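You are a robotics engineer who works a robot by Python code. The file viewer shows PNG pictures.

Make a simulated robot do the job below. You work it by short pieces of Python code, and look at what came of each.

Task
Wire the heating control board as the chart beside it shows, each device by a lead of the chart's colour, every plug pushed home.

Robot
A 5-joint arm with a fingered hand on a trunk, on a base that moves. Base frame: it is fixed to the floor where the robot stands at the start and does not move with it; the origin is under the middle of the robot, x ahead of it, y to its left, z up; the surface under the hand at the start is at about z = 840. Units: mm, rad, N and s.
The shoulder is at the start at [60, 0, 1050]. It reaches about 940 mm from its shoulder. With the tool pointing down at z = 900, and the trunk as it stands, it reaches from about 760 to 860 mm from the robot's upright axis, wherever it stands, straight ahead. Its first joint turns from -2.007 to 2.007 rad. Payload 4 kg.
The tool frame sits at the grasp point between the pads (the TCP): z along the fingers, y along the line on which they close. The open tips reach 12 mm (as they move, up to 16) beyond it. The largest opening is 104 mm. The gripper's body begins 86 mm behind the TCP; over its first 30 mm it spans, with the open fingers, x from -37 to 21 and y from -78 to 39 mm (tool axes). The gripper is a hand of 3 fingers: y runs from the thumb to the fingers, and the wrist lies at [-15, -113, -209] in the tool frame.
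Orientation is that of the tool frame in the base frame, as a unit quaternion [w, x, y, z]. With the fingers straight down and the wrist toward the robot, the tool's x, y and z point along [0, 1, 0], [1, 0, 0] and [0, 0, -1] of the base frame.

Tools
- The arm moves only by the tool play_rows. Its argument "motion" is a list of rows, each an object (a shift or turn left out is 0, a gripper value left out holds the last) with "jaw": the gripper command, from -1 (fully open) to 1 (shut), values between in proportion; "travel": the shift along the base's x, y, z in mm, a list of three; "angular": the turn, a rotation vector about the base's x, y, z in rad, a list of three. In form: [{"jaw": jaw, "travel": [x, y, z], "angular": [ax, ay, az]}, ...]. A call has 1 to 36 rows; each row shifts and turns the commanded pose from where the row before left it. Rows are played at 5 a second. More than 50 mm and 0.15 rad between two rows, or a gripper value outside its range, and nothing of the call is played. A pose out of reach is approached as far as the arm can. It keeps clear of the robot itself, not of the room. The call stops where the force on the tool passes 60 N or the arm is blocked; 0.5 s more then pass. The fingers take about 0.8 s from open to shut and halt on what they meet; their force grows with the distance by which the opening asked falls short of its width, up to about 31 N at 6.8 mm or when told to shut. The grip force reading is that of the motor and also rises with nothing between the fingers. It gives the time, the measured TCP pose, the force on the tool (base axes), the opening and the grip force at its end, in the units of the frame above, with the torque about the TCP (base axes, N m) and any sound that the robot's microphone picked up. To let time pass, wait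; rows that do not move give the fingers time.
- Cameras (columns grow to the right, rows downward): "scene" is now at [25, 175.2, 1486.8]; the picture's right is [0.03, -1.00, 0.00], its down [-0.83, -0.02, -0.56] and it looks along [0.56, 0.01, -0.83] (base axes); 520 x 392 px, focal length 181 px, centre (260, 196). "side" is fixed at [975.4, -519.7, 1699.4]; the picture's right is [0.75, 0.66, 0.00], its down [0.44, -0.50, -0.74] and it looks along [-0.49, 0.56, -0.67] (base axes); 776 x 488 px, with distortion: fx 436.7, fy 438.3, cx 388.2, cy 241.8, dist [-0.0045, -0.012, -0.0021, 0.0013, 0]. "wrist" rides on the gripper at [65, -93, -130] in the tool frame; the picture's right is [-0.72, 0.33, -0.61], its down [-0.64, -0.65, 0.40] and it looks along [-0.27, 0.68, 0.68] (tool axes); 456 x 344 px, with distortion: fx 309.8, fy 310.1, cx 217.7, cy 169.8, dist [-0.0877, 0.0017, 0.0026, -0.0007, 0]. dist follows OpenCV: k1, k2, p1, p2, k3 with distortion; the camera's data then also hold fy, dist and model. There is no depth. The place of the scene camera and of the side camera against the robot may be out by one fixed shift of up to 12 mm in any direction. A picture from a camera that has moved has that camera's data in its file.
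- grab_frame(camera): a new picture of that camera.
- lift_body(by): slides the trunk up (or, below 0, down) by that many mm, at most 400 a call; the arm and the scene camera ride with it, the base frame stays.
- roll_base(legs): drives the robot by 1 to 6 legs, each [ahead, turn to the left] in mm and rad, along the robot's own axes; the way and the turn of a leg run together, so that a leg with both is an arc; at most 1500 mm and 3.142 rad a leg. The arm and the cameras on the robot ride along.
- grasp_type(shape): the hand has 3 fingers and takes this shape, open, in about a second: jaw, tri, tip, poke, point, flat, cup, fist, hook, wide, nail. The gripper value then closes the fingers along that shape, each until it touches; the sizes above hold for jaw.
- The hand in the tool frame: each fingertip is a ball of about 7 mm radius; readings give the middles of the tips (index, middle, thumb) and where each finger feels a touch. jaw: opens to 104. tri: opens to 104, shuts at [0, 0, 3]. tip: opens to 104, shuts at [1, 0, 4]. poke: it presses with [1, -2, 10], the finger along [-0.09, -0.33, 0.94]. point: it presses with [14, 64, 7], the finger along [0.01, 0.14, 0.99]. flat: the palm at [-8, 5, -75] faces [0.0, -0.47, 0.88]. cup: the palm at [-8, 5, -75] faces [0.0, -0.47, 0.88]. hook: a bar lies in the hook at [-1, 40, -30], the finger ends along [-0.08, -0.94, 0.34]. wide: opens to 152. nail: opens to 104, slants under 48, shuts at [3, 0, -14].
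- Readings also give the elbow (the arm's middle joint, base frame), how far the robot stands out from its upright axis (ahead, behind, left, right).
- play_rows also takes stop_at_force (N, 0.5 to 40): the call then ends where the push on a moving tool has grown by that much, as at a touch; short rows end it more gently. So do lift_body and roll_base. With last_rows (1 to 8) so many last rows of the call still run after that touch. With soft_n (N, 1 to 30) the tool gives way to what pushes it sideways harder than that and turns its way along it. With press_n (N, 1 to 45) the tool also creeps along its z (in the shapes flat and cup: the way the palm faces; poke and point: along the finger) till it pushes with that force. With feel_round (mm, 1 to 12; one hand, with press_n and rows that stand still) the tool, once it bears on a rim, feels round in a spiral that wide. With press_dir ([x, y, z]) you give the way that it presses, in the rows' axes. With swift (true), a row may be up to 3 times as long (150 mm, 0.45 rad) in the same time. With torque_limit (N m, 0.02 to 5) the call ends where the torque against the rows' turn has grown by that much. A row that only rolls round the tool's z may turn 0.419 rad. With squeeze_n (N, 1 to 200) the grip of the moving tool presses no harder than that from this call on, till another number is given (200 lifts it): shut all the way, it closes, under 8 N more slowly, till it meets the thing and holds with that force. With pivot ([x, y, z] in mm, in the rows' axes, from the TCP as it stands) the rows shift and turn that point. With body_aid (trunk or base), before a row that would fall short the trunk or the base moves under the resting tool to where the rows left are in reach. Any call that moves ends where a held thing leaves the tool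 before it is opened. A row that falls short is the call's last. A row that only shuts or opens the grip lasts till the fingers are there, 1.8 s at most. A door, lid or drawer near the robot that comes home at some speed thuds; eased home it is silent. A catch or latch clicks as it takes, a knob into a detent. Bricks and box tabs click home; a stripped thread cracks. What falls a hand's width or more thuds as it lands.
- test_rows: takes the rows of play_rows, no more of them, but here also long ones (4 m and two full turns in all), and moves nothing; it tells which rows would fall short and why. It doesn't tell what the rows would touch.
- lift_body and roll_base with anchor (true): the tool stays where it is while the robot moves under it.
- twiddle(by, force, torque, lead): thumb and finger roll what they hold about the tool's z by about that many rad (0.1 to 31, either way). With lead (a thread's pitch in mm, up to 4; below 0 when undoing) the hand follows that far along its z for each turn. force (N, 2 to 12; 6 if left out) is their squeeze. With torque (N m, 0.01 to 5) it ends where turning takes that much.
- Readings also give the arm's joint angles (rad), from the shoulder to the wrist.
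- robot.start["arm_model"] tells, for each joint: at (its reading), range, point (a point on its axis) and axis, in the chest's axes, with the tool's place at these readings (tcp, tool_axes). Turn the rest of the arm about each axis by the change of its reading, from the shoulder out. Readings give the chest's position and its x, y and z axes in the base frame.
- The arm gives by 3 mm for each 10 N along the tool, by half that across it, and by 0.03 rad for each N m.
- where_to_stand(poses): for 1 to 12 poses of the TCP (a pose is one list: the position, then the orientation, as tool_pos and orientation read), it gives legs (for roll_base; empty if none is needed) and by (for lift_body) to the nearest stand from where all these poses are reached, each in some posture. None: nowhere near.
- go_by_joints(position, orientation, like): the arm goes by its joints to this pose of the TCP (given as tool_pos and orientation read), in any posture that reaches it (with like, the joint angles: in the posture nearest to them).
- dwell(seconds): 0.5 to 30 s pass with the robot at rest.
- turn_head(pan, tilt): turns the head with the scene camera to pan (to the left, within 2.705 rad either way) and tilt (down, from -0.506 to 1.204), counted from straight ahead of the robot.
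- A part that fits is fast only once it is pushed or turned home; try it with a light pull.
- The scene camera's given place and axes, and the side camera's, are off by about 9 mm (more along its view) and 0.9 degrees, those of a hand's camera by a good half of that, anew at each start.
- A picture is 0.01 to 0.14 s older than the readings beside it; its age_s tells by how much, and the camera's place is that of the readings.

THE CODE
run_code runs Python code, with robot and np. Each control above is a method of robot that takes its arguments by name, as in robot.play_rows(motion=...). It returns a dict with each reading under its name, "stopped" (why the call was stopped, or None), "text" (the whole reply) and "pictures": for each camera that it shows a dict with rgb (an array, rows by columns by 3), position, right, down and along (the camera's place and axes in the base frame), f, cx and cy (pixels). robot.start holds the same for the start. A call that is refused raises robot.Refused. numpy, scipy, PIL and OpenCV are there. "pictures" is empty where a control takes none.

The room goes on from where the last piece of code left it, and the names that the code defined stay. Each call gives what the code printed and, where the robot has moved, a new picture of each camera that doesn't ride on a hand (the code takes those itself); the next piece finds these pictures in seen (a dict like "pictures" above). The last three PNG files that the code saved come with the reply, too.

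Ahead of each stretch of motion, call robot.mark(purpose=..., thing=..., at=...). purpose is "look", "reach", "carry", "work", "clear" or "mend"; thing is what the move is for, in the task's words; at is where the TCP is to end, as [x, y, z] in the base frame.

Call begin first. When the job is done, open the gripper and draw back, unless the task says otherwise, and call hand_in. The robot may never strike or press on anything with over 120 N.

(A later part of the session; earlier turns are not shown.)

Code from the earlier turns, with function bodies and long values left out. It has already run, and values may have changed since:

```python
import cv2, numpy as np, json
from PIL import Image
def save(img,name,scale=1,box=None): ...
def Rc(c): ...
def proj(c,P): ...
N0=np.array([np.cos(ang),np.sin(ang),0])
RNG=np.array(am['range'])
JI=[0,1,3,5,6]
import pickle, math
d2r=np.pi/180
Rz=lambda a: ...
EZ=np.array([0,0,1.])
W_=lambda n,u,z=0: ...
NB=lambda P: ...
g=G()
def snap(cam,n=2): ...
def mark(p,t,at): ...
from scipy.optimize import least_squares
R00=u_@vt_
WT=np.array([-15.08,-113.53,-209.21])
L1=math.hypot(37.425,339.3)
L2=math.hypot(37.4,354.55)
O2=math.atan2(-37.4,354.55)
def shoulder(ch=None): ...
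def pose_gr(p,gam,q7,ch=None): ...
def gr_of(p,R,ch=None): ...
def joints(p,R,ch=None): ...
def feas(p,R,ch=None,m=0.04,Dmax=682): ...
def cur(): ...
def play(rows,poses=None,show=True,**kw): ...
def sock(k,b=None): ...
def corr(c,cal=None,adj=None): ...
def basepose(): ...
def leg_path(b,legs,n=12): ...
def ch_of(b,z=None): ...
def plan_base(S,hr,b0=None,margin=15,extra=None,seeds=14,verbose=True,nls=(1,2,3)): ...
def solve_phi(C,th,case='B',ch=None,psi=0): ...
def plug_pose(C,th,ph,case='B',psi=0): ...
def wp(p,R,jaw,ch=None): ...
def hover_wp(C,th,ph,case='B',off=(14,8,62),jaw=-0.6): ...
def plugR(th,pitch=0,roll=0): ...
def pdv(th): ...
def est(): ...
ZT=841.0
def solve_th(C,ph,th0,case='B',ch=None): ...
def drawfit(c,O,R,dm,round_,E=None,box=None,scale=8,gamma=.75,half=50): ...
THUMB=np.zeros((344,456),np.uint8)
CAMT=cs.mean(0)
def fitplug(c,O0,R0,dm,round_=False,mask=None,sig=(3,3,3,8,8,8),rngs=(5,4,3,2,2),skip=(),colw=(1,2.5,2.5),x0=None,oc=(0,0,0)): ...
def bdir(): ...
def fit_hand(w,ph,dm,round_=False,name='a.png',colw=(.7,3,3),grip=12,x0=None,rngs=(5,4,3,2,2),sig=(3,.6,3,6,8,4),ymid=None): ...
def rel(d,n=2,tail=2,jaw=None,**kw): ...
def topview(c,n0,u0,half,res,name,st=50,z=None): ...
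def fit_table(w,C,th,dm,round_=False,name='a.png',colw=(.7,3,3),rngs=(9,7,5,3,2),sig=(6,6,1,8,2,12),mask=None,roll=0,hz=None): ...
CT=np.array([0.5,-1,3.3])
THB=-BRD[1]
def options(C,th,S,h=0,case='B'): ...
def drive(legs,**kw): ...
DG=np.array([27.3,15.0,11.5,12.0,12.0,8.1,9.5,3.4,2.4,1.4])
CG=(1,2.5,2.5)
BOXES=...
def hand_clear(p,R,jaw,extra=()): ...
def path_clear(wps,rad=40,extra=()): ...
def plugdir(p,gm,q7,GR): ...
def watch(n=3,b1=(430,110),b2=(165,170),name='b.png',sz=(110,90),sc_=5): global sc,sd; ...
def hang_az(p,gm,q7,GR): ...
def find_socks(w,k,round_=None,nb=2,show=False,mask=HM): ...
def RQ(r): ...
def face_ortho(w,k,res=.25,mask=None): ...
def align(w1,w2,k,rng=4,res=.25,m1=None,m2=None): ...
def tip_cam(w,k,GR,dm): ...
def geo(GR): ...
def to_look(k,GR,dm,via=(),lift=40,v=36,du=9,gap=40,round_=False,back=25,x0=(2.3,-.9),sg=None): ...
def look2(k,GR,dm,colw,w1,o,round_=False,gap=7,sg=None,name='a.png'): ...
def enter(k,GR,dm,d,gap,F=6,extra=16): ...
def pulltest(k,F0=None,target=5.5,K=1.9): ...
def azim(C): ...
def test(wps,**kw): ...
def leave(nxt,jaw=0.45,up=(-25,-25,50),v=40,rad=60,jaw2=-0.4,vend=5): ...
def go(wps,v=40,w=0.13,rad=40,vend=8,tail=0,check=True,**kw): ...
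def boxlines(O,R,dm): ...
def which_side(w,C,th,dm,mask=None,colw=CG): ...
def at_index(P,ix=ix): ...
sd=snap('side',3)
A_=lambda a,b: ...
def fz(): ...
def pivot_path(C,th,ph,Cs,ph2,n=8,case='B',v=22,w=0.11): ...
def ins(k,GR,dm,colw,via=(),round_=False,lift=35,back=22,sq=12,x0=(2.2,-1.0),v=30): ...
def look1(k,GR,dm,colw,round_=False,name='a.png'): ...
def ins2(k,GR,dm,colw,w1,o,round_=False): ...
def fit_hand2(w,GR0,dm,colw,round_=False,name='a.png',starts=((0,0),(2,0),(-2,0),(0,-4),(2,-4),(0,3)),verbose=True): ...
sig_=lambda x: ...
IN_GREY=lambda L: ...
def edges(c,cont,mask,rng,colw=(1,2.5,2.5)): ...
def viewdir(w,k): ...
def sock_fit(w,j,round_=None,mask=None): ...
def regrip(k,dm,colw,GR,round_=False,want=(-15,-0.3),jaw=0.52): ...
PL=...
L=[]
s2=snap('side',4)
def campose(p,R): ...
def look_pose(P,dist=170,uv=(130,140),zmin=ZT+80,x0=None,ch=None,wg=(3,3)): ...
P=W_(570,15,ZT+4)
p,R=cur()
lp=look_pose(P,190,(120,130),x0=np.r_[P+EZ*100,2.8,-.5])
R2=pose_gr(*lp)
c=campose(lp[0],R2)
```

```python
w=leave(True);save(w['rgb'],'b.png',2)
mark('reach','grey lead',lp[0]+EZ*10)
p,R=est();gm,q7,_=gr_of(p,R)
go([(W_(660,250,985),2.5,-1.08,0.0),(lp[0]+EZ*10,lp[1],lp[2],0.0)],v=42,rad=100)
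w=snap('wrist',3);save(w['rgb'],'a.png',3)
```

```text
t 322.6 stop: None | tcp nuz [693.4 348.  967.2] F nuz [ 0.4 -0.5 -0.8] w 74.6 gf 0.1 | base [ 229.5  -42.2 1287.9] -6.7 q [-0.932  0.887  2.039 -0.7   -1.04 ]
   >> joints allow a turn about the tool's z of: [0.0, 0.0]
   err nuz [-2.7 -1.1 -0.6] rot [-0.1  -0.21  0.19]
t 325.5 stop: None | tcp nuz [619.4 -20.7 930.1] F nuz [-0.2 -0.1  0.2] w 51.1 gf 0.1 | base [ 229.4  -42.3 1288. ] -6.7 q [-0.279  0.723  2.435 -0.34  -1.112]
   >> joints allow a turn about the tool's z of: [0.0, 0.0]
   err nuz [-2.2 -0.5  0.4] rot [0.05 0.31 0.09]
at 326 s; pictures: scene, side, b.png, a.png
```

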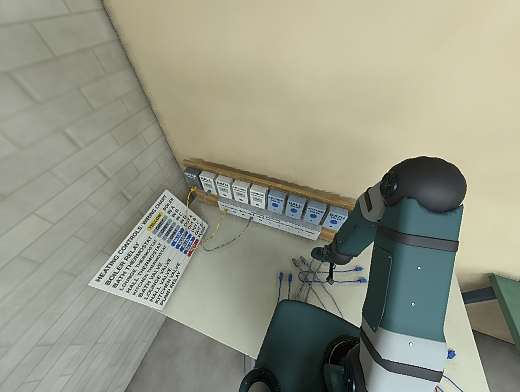

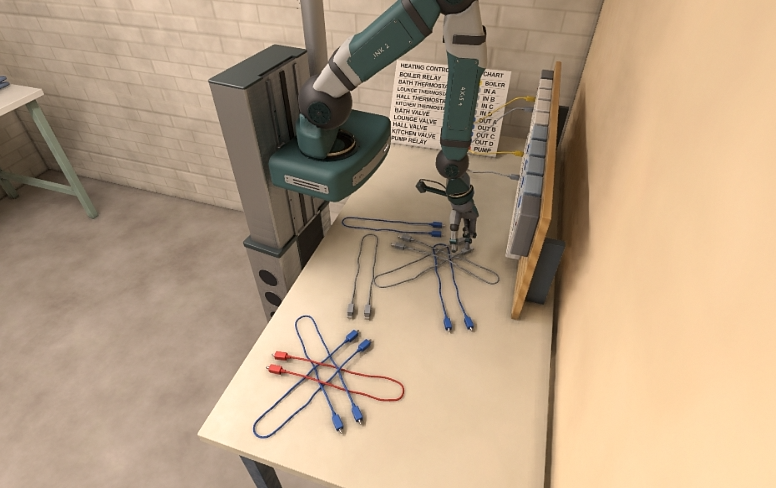

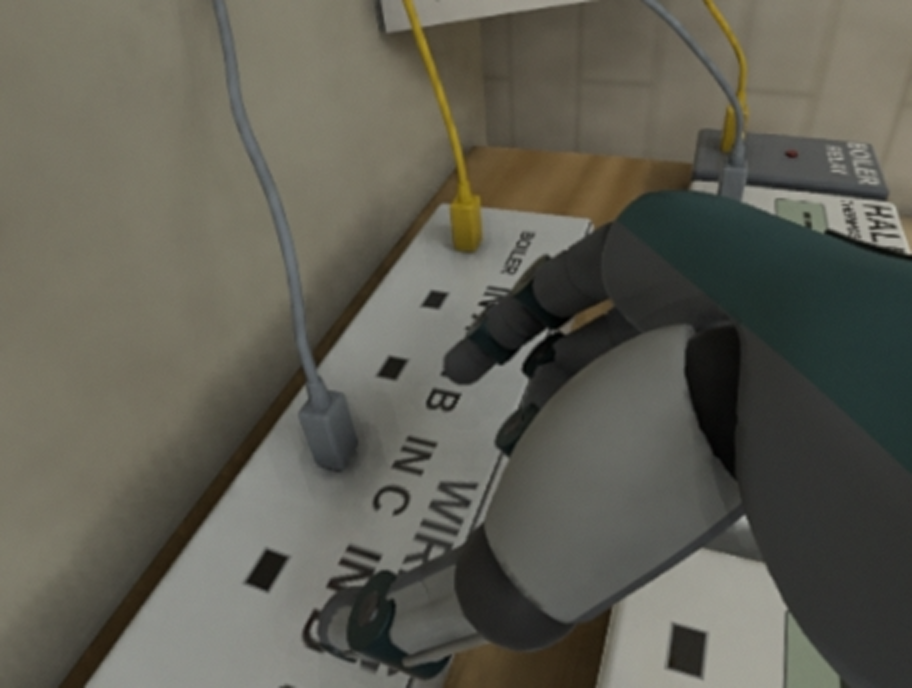

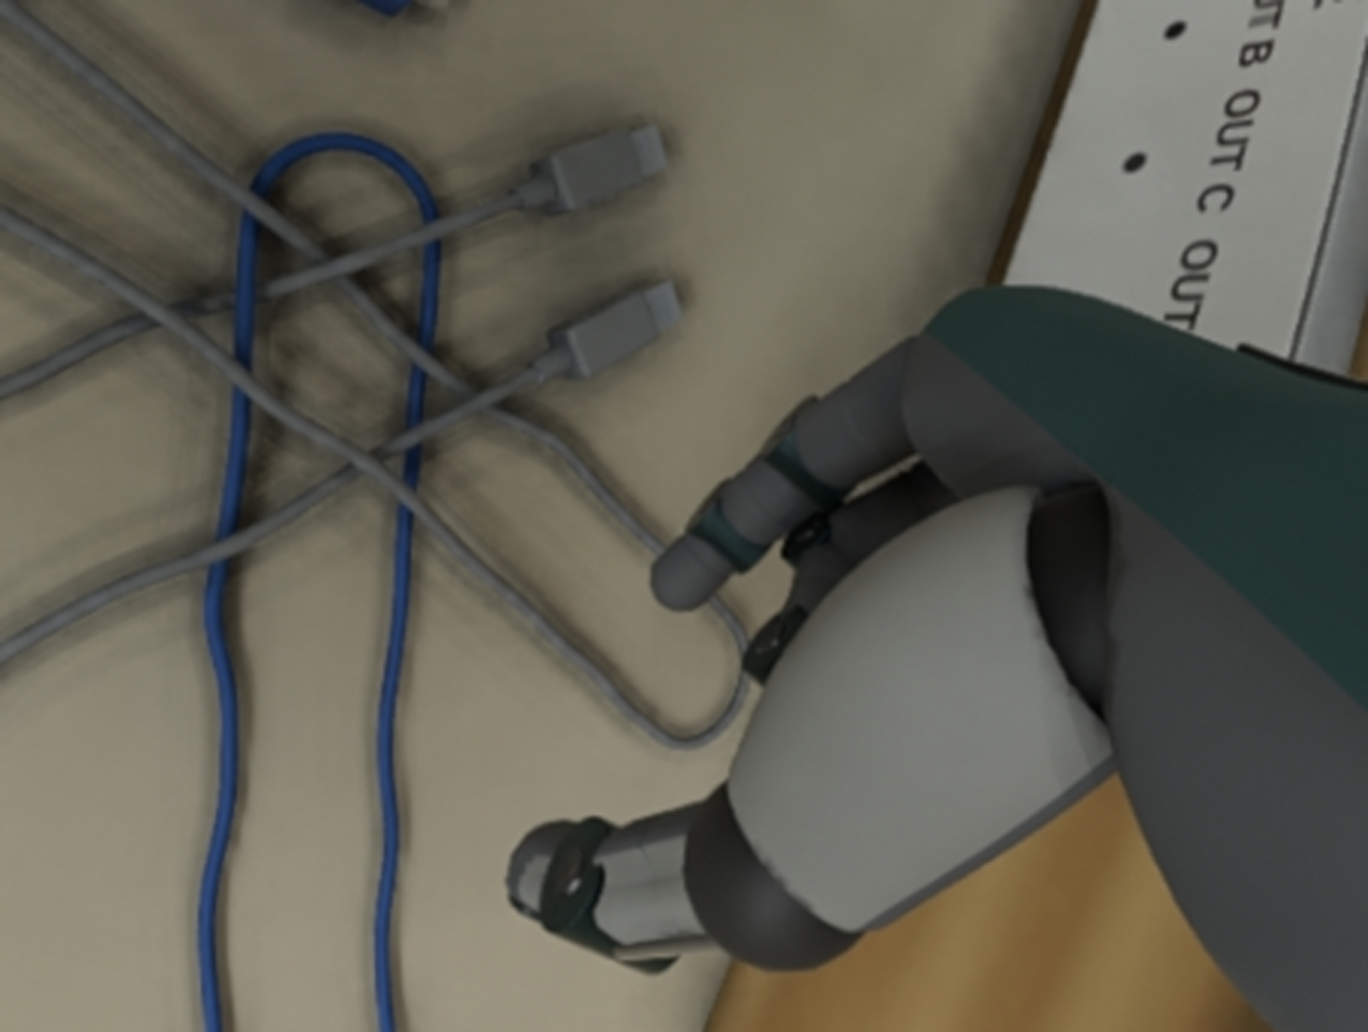

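```python
w=snap('wrist',6);wX=w
im=cv2.resize(w['rgb'][30:200,20:200],None,fx=7,fy=7,interpolation=cv2.INTER_CUBIC);im=np.clip((im.astype(float)-25)*2.0,0,255).astype(np.uint8);Image.fromarray(im).save('a.png')
topview(w,570,15,110,.22,'b.png',st=20)
```

```text
at 326 s; pictures: a.png, b.png
```

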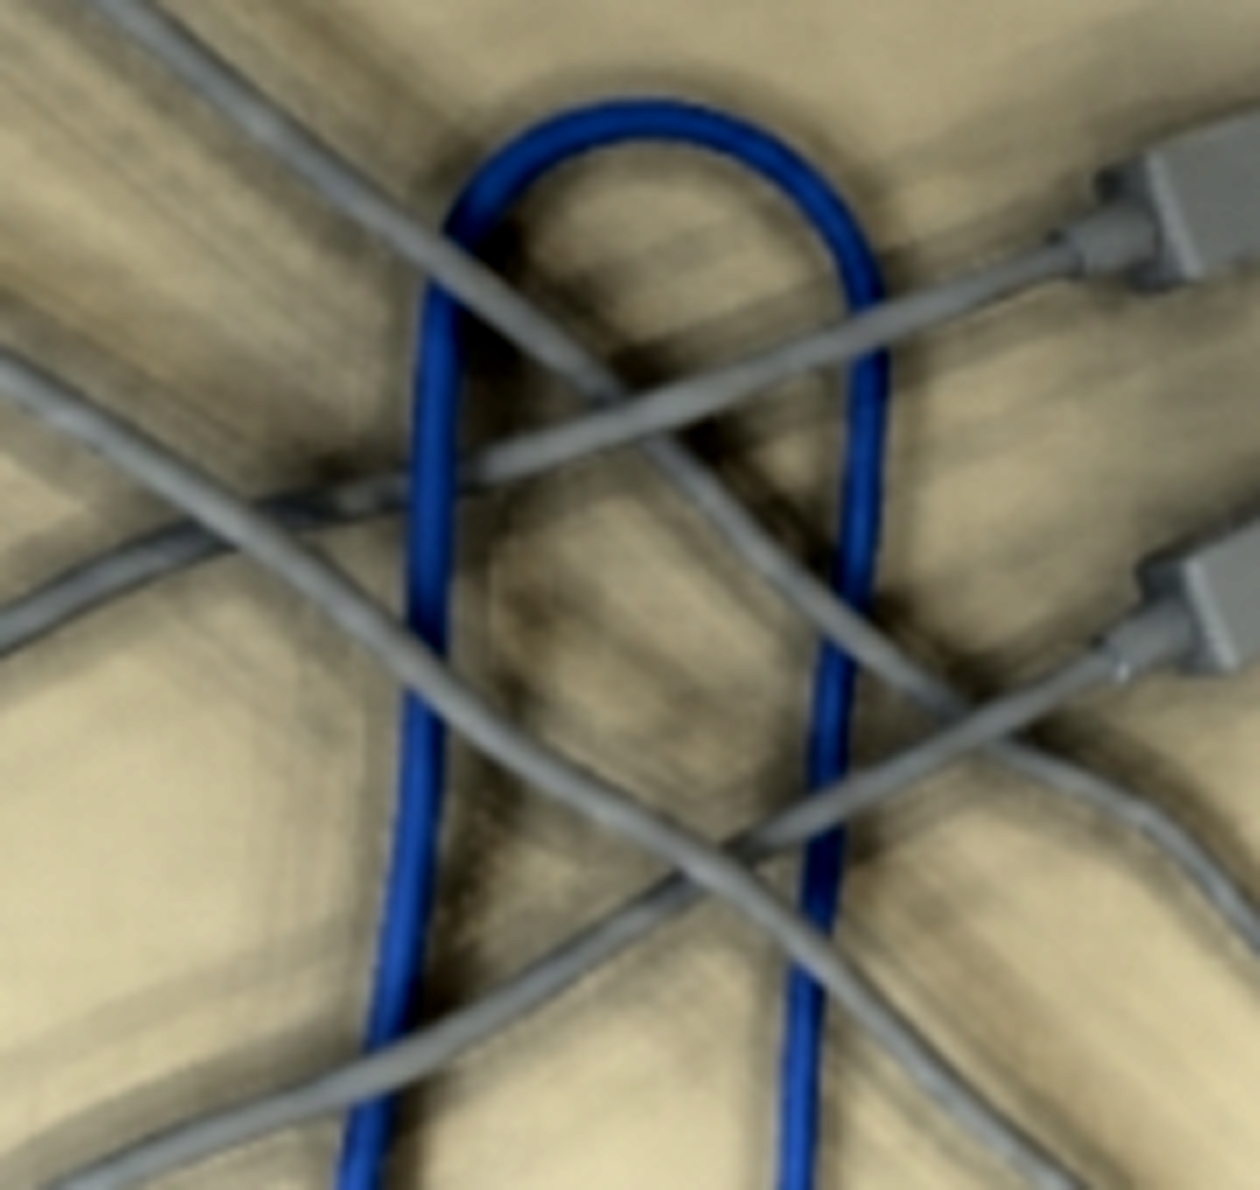

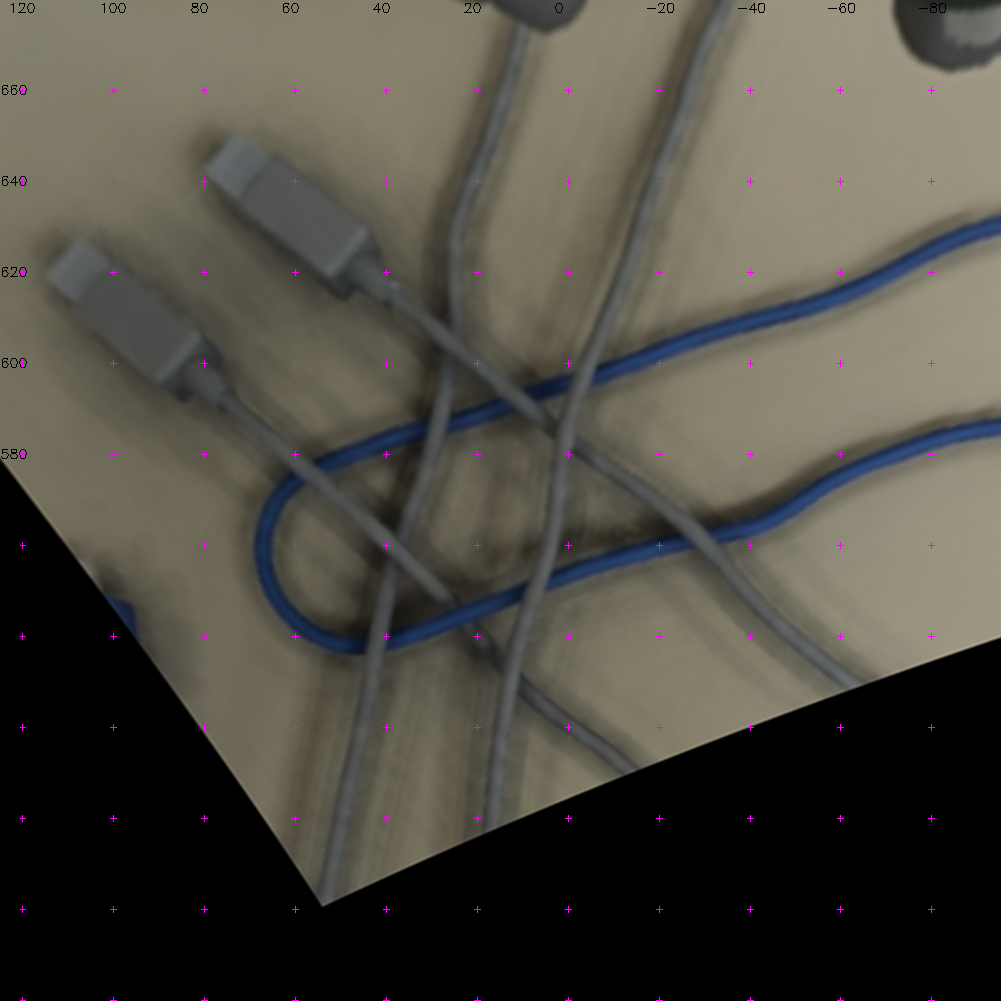

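```python
def stance_ch(S,h=0,z=None): return ch_of(np.array([S[0]-60*math.cos(h*d2r),S[1]-60*math.sin(h*d2r),h*d2r]),z)
def sock_opts(k,S,h=0,z=None,grip=14):
    ch=stance_ch(S,h,z);C=sock(k)-bdir()*grip;out=[]
    for ph in solve_phi(C,THB,'B',ch):
        p,R=plug_pose(C,THB,ph);q,D=joints(p,R,ch);out.append((round(ph/d2r),round(D),feas(p,R,ch),hand_clear(p,R,1)[0]))
    return out
Cg=W_(446,20,ZT+11)
for S in [(288,-150),(288,-170),(288,-190),(288,-210)]:
    ch=stance_ch(S)
    print(S,[(ph,round(solve_th(Cg,ph*d2r,185*d2r,'B',ch)/d2r,1)) for ph in (40,45,50)],[(k,sock_opts(k,S)) for k in ('hInA','dBathT','hInB','dLoungeT','hInD','dKitT')])
def ride_clear(legs,p=None,R=None,jaw=None):
    if p is None: p,R=cur()
    b0=basepose();out=[]
    for b in leg_path(b0,legs,8):
        Rr=Rz(b[2]-b0[2]);c0=W_(b0[0],b0[1],0);c1=W_(b[0],b[1],0);out.append(hand_clear(c1+Rr@(p-c0),Rr@R,g.jaw if jaw is None else jaw))
    return min(out,key=lambda o:o[0]),NB(c1+Rr@(p-c0)).round()
legs=plan_base(np.array([287,-180]),(-25,25),nls=(2,3),seeds=8)
print(ride_clear(legs))
s2=snap('side',4);sc=snap('scene',4)
a=topview(s2,460,50,70,.2,None,st=20);b=topview(sc,460,50,70,.2,None,st=20);Image.fromarray(np.hstack([a,b])).save('a.png')
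```

```text
(288, -150) [(40, 172.2), (45, 174.2), (50, 175.9)] [('hInA', [(30, 643, True, 5.8)]), ('dBathT', [(28, 651, True, 5.1)]), ('hInB', [(32, 600, True, 5.8)]), ('dLoungeT', [(38, 498, True, 5.8)]), ('hInD', [(40, 518, True, 5.9)]), ('dKitT', [(32, 574, True, 5.7)])]
(288, -170) [(40, 175.7), (45, 177.7), (50, 179.5)] [('hInA', [(29, 660, True, 5.5)]), ('dBathT', [(27, 669, True, 4.7)]), ('hInB', [(31, 617, True, 5.8)]), ('dLoungeT', [(37, 516, True, 5.8)]), ('hInD', [(38, 533, True, 5.9)]), ('dKitT', [(31, 592, True, 5.7)])]
(288, -190) [(40, 178.7), (45, 180.9), (50, 182.6)] [('hInA', [(28, 677, True, 5.1)]), ('dBathT', [(27, 687, False, 4.3)]), ('hInB', [(30, 634, True, 5.8)]), ('dLoungeT', [(35, 534, True, 5.8)]), ('hInD', [(36, 550, True, 5.9)]), ('dKitT', [(30, 610, True, 5.7)])]
(288, -210) [(40, 181.5), (45, 183.6), (50, 185.4)] [('hInA', [(27, 695, False, 4.6)]), ('dBathT', [(26, 705, False, 3.9)]), ('hInB', [(29, 651, True, 5.7)]), ('dLoungeT', [(34, 552, True, 5.8)]), ('hInD', [(35, 566, True, 5.9)]), ('dKitT', [(29, 628, True, 5.6)])]
legs [[-265.1, -0.256], [177.1, -0.689], [153.7, 0.957]] cost 12.3 end [ 227. -174.] -6.0 clear 13.0
((84.0, 'hub', array([-14.,  33., -39.])), array([ 617., -148.,  930.]))
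at 326 s; pictures: a.png
```

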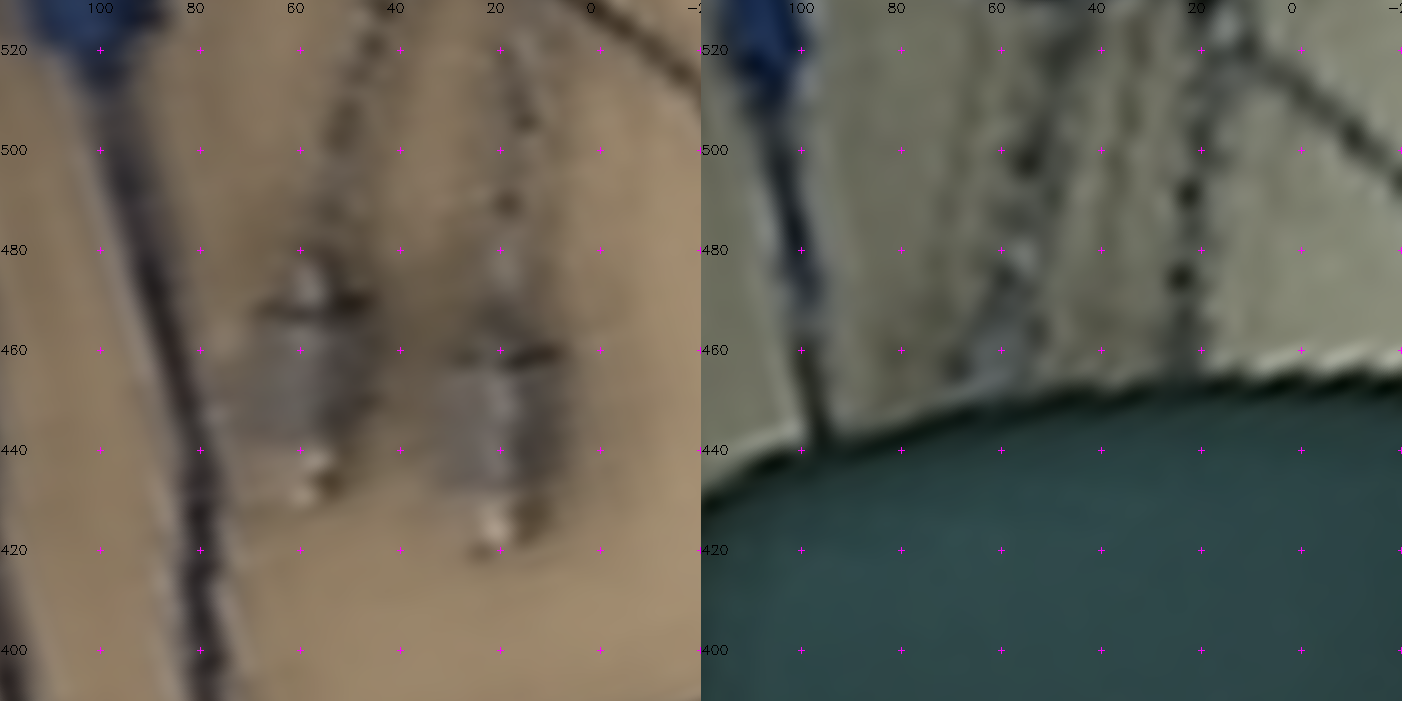

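```python
for S in [(287,-172),(280,-170),(270,-165),(255,-165)]:
    l=plan_base(np.array(S),(-45,40),nls=(2,),seeds=10)
    if l: print('  ',S,ride_clear(l),[(k,sock_opts(k,S)) for k in ('hInA','dBathT')],round(solve_th(Cg,45*d2r,180*d2r,'B',stance_ch(S))/d2r,1))
```

```text
no plan
legs [[-1712.0, 2.901], [1557.2, -2.937]] cost 39.5 end [ 220. -161.] -8.7 clear 13.0
   (280, -170) ((84.0, 'hub', array([-14.,  33., -39.])), array([ 611., -153.,  930.])) [('hInA', [(29, 663, True, 5.8)]), ('dBathT', [(28, 672, True, 4.9)])] 176.5
legs [[-920.9, 2.487], [801.3, -2.591]] cost 25.4 end [ 212. -152.] -12.6 clear 13.0
   (270, -165) ((84.0, 'hub', array([-14.,  33., -39.])), array([ 602., -171.,  930.])) [('hInA', [(30, 664, True, 5.8)]), ('dBathT', [(29, 672, True, 5.4)])] 174.1
legs [[-592.6, 2.045], [492.4, -2.245]] cost 19.3 end [ 198. -146.] -18.1 clear 13.0
   (255, -165) ((84.0, 'hub', array([-14.,  33., -39.])), array([ 585., -203.,  930.])) [('hInA', [(31, 670, True, 5.8)]), ('dBathT', [(30, 678, True, 5.7)])] 172.0
at 326 s; pictures: none, as the robot has not moved
```

```python
legs=plan_base(np.array([286,-172]),(-25,25),nls=(3,),seeds=8);print(ride_clear(legs))
Cg=W_(446,19,ZT+11)
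mark('reach','grey lead',Cg)
drive(legs);print(NB(shoulder()))
th=solve_th(Cg,44*d2r,180*d2r);print(th/d2r)
hv=hover_wp(Cg,th,44*d2r,off=(14,8,62),jaw=-0.3);print(NB(hv[0]),hv[1:],joints(hv[0],pose_gr(*hv[:3])))
p,R=cur();gm,q7,_=gr_of(p,R);print(NB(p),gm,q7)
```

```text
legs [[-259.0, -0.237], [170.6, -0.675], [146.7, 0.917]] cost 12.1 end [ 226. -165.] -6.4 clear 13.0
((84.0, 'hub', array([-14.,  33., -39.])), array([ 616., -142.,  930.]))
t 331.6 stop: None | tcp nuz [ 612.1 -143.   929.2] F nuz [-0.5  0.2 -0.1] w 51.1 gf 0.0 | base [ 220.9 -165.9 1287.8] -6.5 q [-0.279  0.724  2.433 -0.342 -1.114]
[ 280.525 -172.687 1287.8  ]
176.42298853131078
[481.299  23.807 909.045] (4.100412631447398, 2.1281041391206736, -0.3) (array([-0.81 ,  1.123,  1.742,  1.235,  2.128]), 504.1599551844588)
[ 612.107 -142.953  929.2  ] 2.8159642140863634 -1.1143355214060768
at 332 s; pictures: scene, side
```

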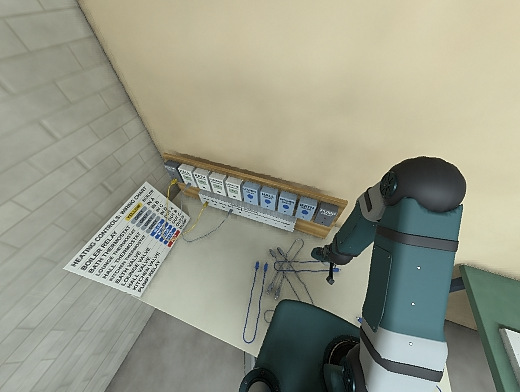

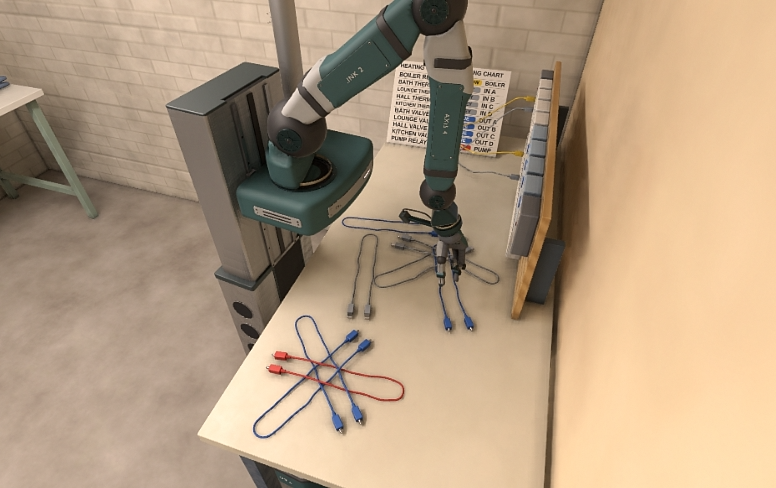

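```python
TAB=[('table',(-530,200,-620,790,0,ZT+13))]
wps=[(W_(545,-40,950),3.4,0.5,-0.3),hv]
print(path_clear(wps,80,TAB))
go(wps,v=40,w=0.145,rad=80)
w=snap('wrist',3);save(w['rgb'],'b.png',2)
O,t,Rp=fit_table(w,W_(446,19,ZT+6),178*d2r,DG,colw=CG,sig=(6,6,3,8,5,12))
```

```text
(41.3, 'table', array([ 1., 39.,  4.]))
t 336.9 stop: None | tcp nuz [481.4  25.5 909.3] F nuz [ 0.2 -1.1  0. ] w 66.0 gf 0.1 | base [ 220.6 -165.5 1287.8] -6.6 q [-0.81   1.122  1.744  1.236  2.126]
   >> joints allow a turn about the tool's z of: [0.0, 0.0]
   err nuz [0.1 1.7 0.3] rot [ 0.07  0.04 -0.06]
plug front [428.5  23.9 848. ] th 176.1 x [ 4.  -3.8  1.9  1.4  2.9 -2. ] rms 0.15 n 67
at 337 s; pictures: scene, side, b.png, a.png
```

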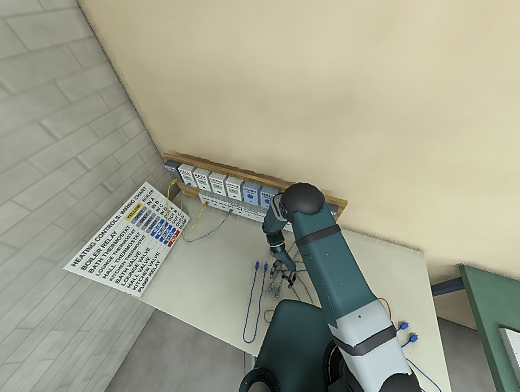

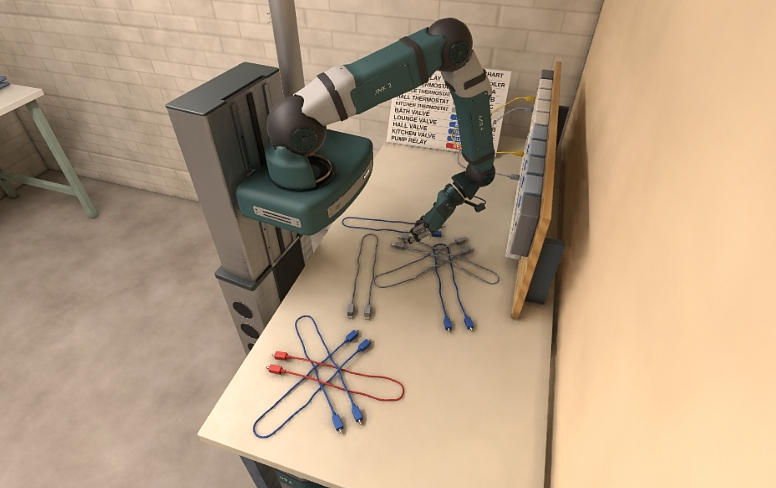

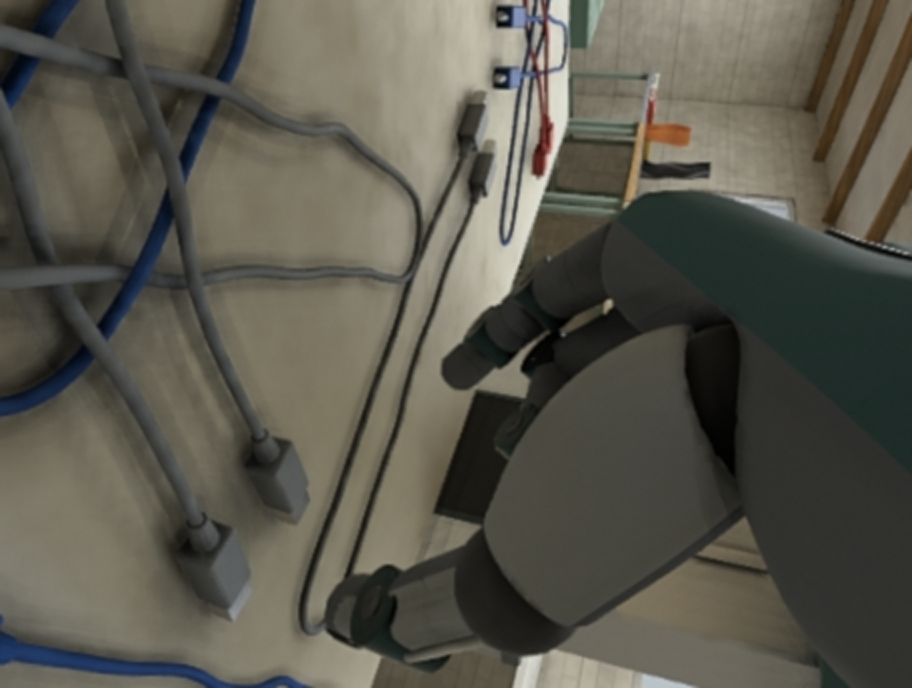

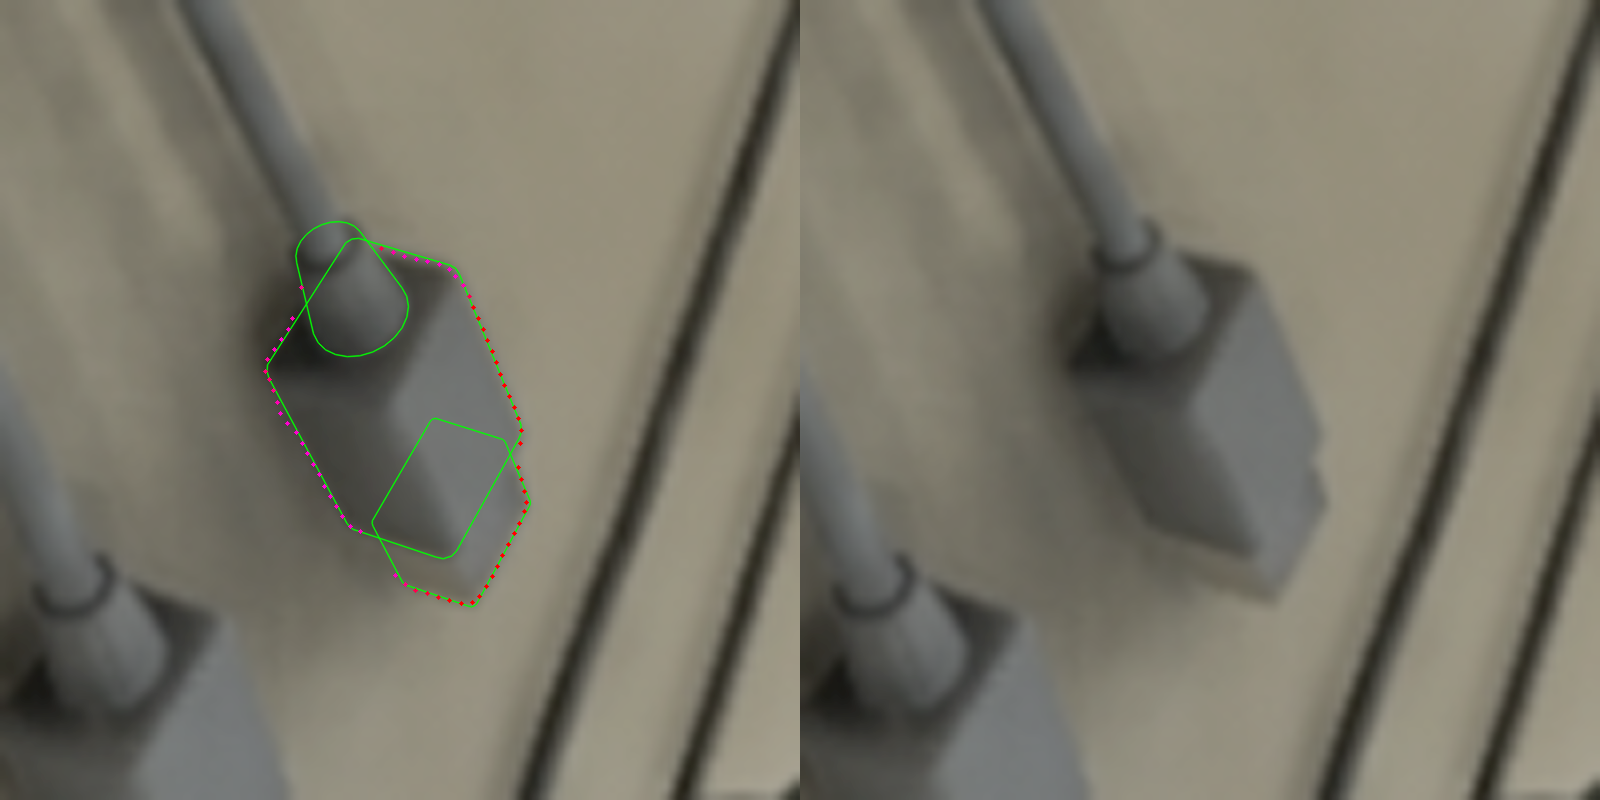

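```python
O=O+pdv(t)*0.8
C=O-14.5*pdv(t);C[2]=ZT+8.7;print([round(x/d2r,1) for x in solve_phi(C,t)])
ph=max(solve_phi(C,t));p,R=plug_pose(C,t,ph);print(hand_clear(p,R,.55,[('table',(-530,200,-620,790,0,ZT))]),NB(p+R@CAMT[:3]))
mark('reach','grey lead',p)
go([wp(p+EZ*24-pdv(t)*6,R,.55),wp(p,R,.55)],v=22,rad=12,vend=2)
w=snap('wrist',2);save(w['rgb'],'b.png',2)
def straddle(w,O,t,dm,colw,round_=False,pitch=0,roll=0,sig=(3,3,1.5,4,4,5),name='a.png'):
    c=corr(w);M2=np.zeros_like(THUMB);M2[256:,180:]=1;O0=O.copy()
    O_,R_,inf=fitplug(c,O0,plugR(t,pitch,roll),dm,round_,M2,sig=sig,skip=(2,),colw=colw,rngs=(6,5,3,2,2),oc=(-dm[0]/2,0,0))
    Image.fromarray(drawfit(c,O_,R_,dm,round_,inf['E'])).save(name)
    Rt=Rc(w).T@CAMT[3:].reshape(3,3);pt=w['position']-Rt@CAMT[:3];pz=R_.T@(pt+Rt@CT-O_)
    print('offset',inf['x'].round(1),'rms %.2f n %d'%(inf['rms'],inf['n']),'pinch in plug',pz.round(1),'front',NB(O_).round(1));return pz,O_,R_
O1=O.copy();O1[2]=ZT+6.3
pz,O_,R_=straddle(w,O1,t,DG,CG,pitch=-2*d2r)
```

```text
[40.5]
(0.8, 'table', array([ 1., 17.,  4.])) [585.063 105.674 909.849]
t 339.0 stop: None | tcp nuz [442.6  23.1 853.2] F nuz [-0.4 -0.  -1.2] w 22.5 gf 0.1 | base [ 220.5 -165.5 1287.8] -6.6 q [-0.909  1.225  1.772  1.061  2.187]
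   >> joints allow a turn about the tool's z of: [0.0, 0.0]
   err nuz [-1.3  1.2  0.7] rot [ 0.   -0.07  0.08]
offset [-0.7 -1.1  0.9  4.   0.3  0. ] rms 0.19 n 62 pinch in plug [-11.1  -1.    3.1] front [428.4  25.  848.1]
at 339 s; pictures: scene, side, b.png, a.png
```

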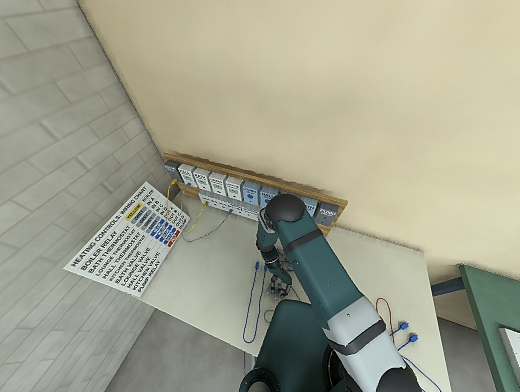

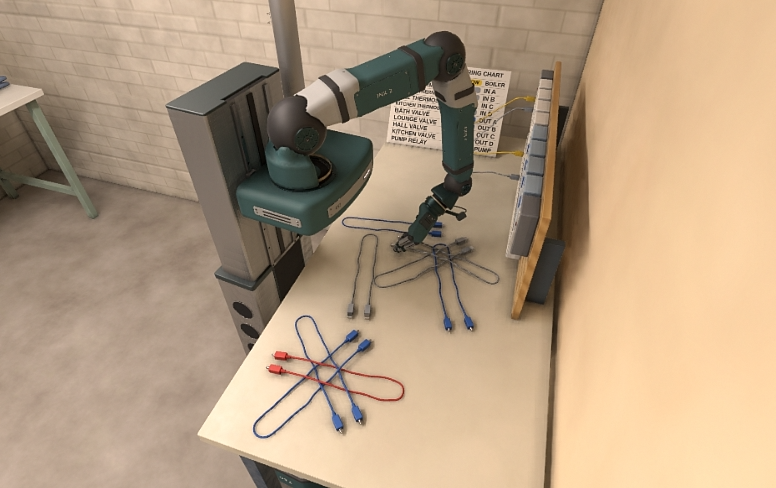

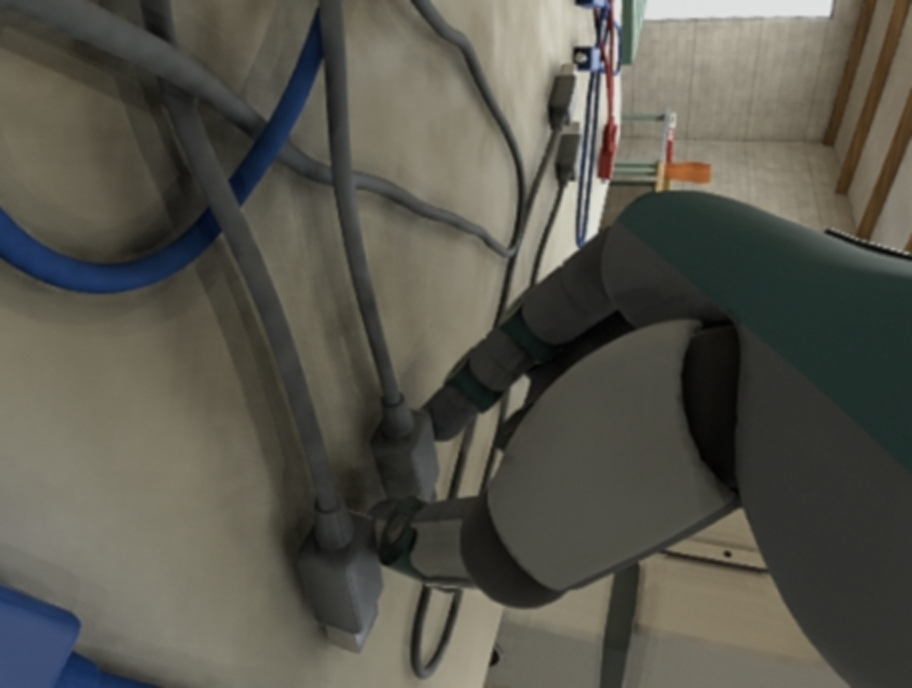

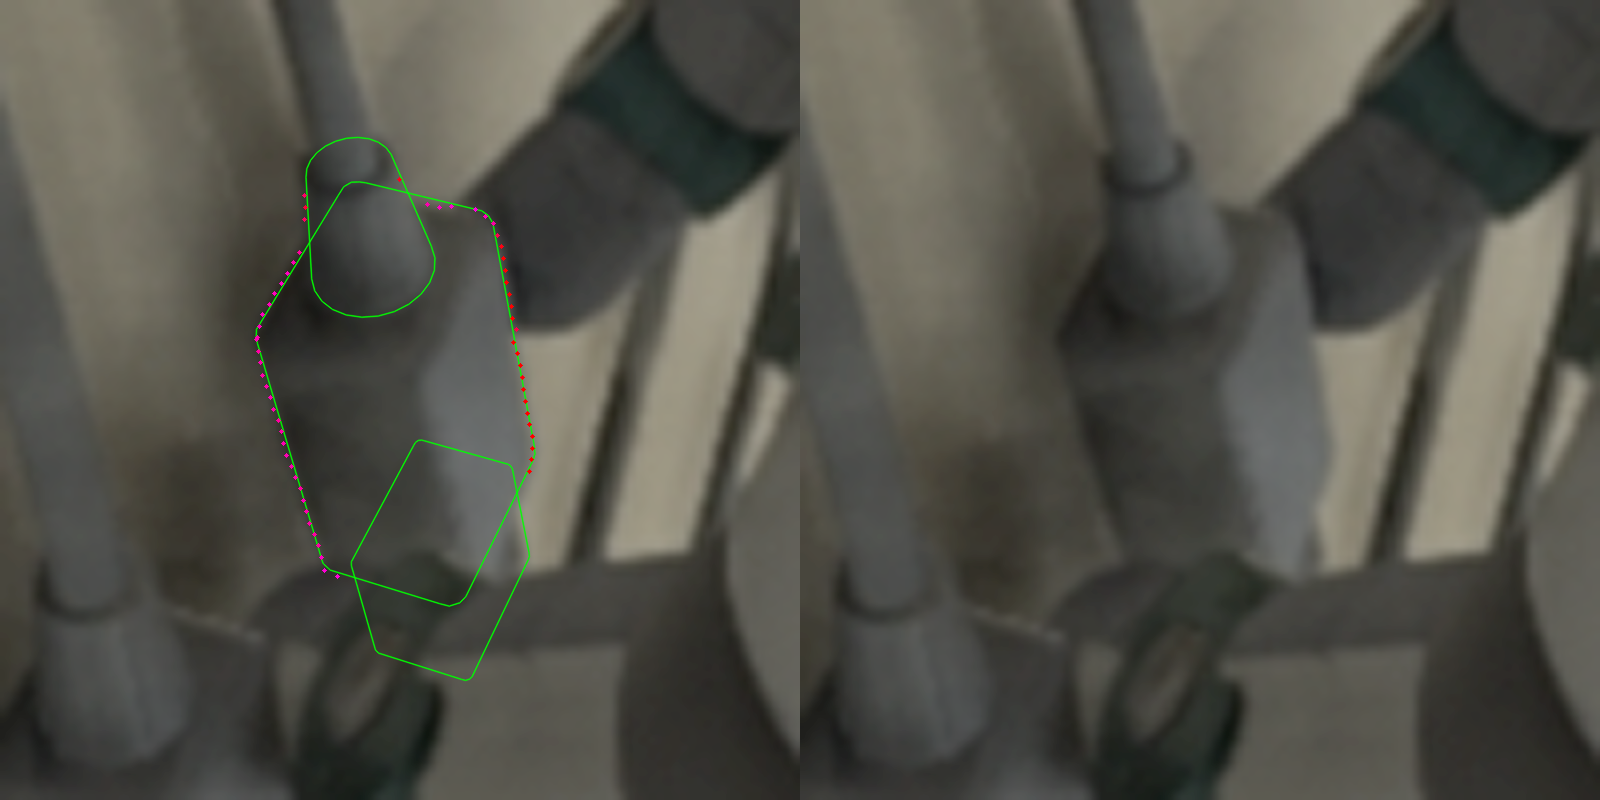

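```python
rel(-pdv(t)*4.3-EZ*1.3+Rp[:,1]*.5,1,1,show=False)
play([{'jaw':1}],squeeze_n=12)
w=snap('wrist',1);GR=fit_hand(w,42*d2r,DG,colw=CG,grip=15)
p,R=cur();print(gr_of(p,R))
```

```text
t 340.7 stop: None | tcp nuz [446.6  22.9 851.8] F nuz [-0.3 -0.3 -0.8] w 9.2 gf 11.5 | base [ 220.5 -164.5 1288. ] -6.6 q [-0.895  1.23   1.763  1.066  2.185]
   >> mean force: [-0.01, -0.07, 0.21] | touch: [[-0.5, 7.1, 4.1], -, [0.5, -6.8, 3.7]] | joints allow a turn about the tool's z of: [0.0, 0.0]
pinch in plug [-14.    0.    1.1] phi 42.5 yaw 0.3 roll 3.2 rms 0.23 n 43 tip(tool) [-17.9  -0.4  21.7] ys [-0.6 -1.2  0.1]
(4.05982227281671, 2.1856792319933516, 0.0017263679918955502)
at 341 s; pictures: scene, side, a.png
```

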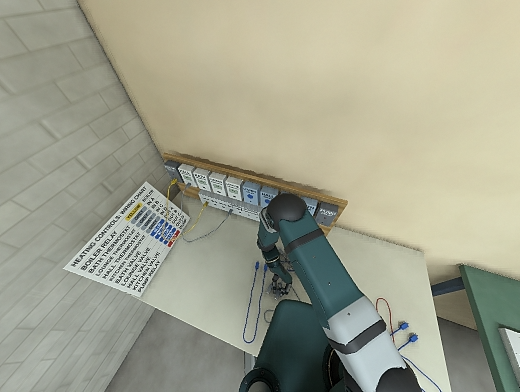

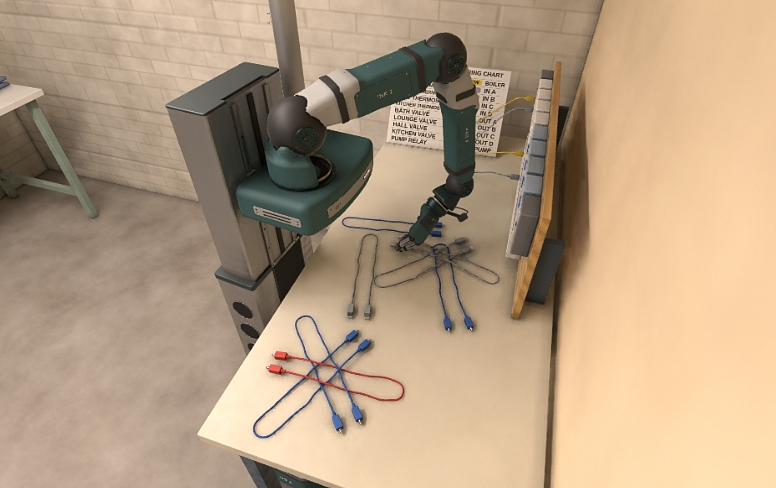

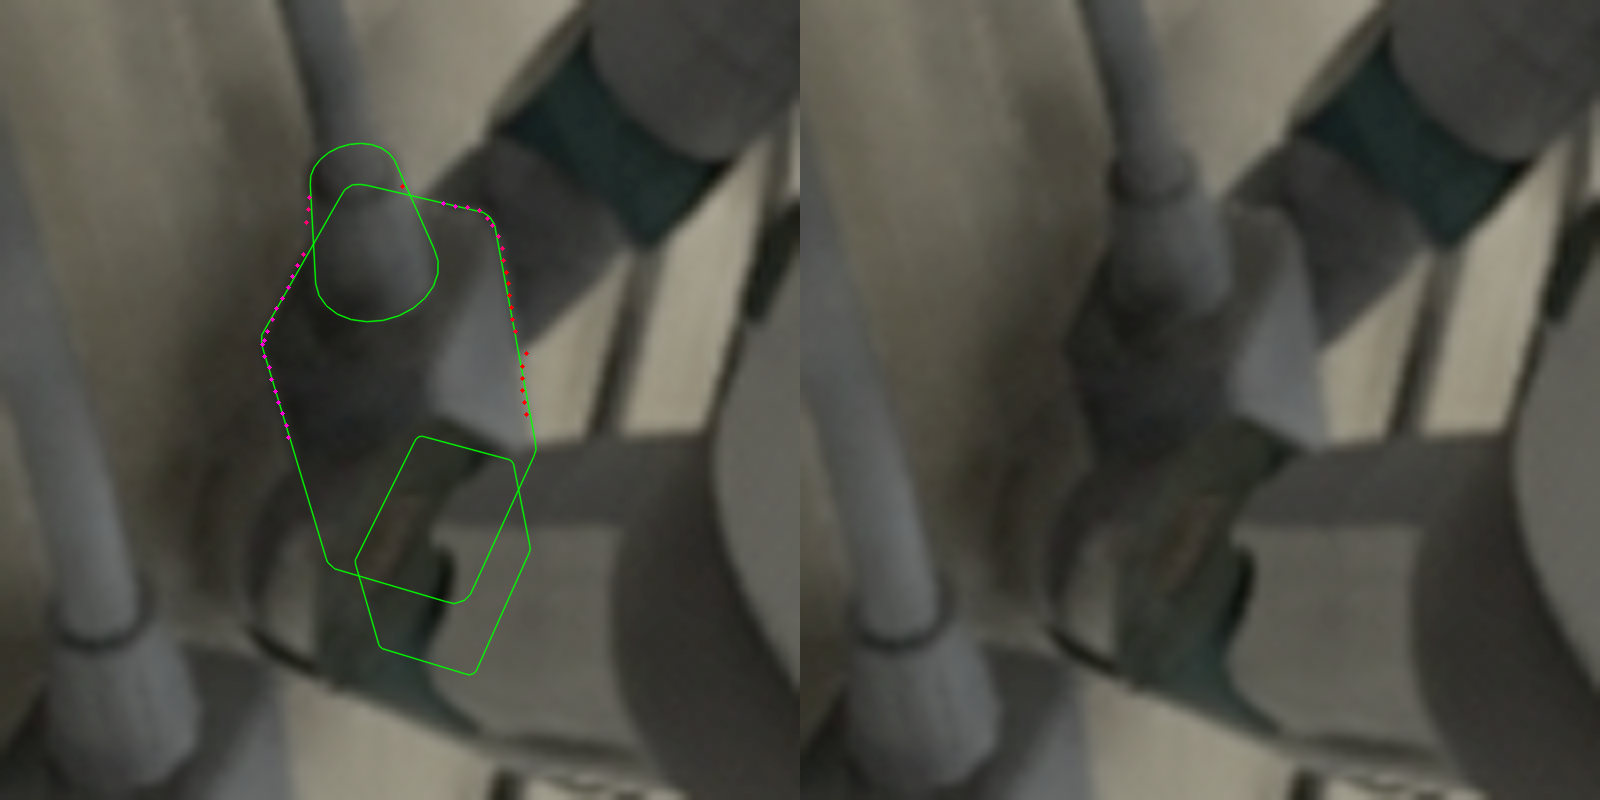

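```python
p,R=cur();gm,q7,_=gr_of(p,R);g.cmd=None
k='hInA'
wps=[(p+EZ*50+N0*10,gm-.05,q7,1),(W_(520,110,1000),3.3,1.0,1),(W_(575,260,1010),2.55,-.55,1)]
print(path_clear(wps,[25,80]),[plugdir(*x[:3],GR) for x in wps])
mark('carry','grey lead',sock(k)-bdir()*14)
go(wps,v=36,w=.145,rad=[25,80],vend=12)
w=snap('wrist',1);GR=fit_hand2(w,GR,DG,CG,starts=((0,0),(0,-6),(0,-12),(2,-4)))
s2=snap('side',2);sc=snap('scene',2)
Image.fromarray(np.hstack([cv2.resize(s2['rgb'][110:350,330:570],None,fx=4,fy=4,interpolation=cv2.INTER_CUBIC),cv2.resize(sc['rgb'][180:340,190:350],None,fx=6,fy=6,interpolation=cv2.INTER_CUBIC)])).save('b.png');save(w['rgb'],'c.png',2)
```

```text
(101.0, 'dev', array([ -15., -114., -209.])) [(174, -4, 1), (-133, -24, -39), (-12, -25, -4)]
Traceback (most recent call last):
  File "code158", line 6, in <module>
    go(wps,v=36,w=.145,rad=[25,80],vend=12)
    ~~^^^^^^^^^^^^^^^^^^^^^^^^^^^^^^^^^^^^^
  File "code106", line 3, in go
    bad=[i for i,(p,R) in enumerate(poses) if not feas(p,R,m=0.01,Dmax=690)]
                                                  ~~~~^^^^^^^^^^^^^^^^^^^^^
  File "code11", line 25, in feas
    q,D=joints(p,R,ch)
        ~~~~~~^^^^^^^^
  File "code11", line 23, in joints
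    return np.array([-wrap(al-h),q2,q4,gam-q2-q4,q7]),D
           ~~~~~~~~^^^^^^^^^^^^^^^^^^^^^^^^^^^^^^^^^^
ValueError: setting an array element with a sequence. The requested array has an inhomogeneous shape after 1 dimensions. The detected shape was (5,) + inhomogeneous part.
at 341 s; pictures: none, as the robot has not moved
```

```python
O1=math.atan2(37.425,339.3)
print(joints(*cur()),np.array(g.r['joint angles'])[JI],O2,L1,L2)
def both(b1=(330,110),b2=(190,180),name='b.png',s1=240,s2_=160):
    global sd,sc
    sd=snap('side',2);sc=snap('scene',2)
    Image.fromarray(np.hstack([cv2.resize(sd['rgb'][b1[1]:b1[1]+s1,b1[0]:b1[0]+s1],(900,900),interpolation=cv2.INTER_CUBIC),cv2.resize(sc['rgb'][b2[1]:b2[1]+s2_,b2[0]:b2[0]+s2_],(900,900),interpolation=cv2.INTER_CUBIC)])).save(name)
go(wps,v=36,w=.145,rad=[25,80],vend=12)
w=snap('wrist',1);both();save(w['rgb'],'c.png',2)
GR=fit_hand2(w,GR,DG,CG,starts=((0,0),(0,-6),(0,-12),(2,-4)))
```

```text
(array([-0.896,  1.231,  1.761,  1.068,  2.186]), 499.6999878587096) [-0.895  1.23   1.763  1.066  2.185] -0.10509716262096624 341.3577604581446 356.5171279195433
t 346.4 stop: None | tcp nuz [ 576.2  258.6 1009.8] F nuz [ 0.1 -0.3 -0.7] w 8.5 gf 12.2 | base [ 220.3 -164.5 1288. ] -6.6 q [-1.094  0.667  2.037 -0.152 -0.548]
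   >> touch: [[2.7, 8.5, 4.4], -, [0.4, -6.0, 2.1]] | joints allow a turn about the tool's z of: [0.0, 0.0]
   err nuz [ 1.2 -1.4 -0.2] rot [-0.06  0.09 -0.17]
pinch in plug [-14.1   0.2   2. ] phi 40.8 yaw -0.4 roll 2.9 rms 0.31 n 44 scores [np.float64(0.66), np.float64(0.64), np.float64(0.64), np.float64(0.64)] tips [[-17.9, -0.2, 22.0], [-17.9, -0.1, 21.9], [-17.7, -0.1, 22.0]]
at 348 s; pictures: scene, side, b.png, c.png, a.png
```

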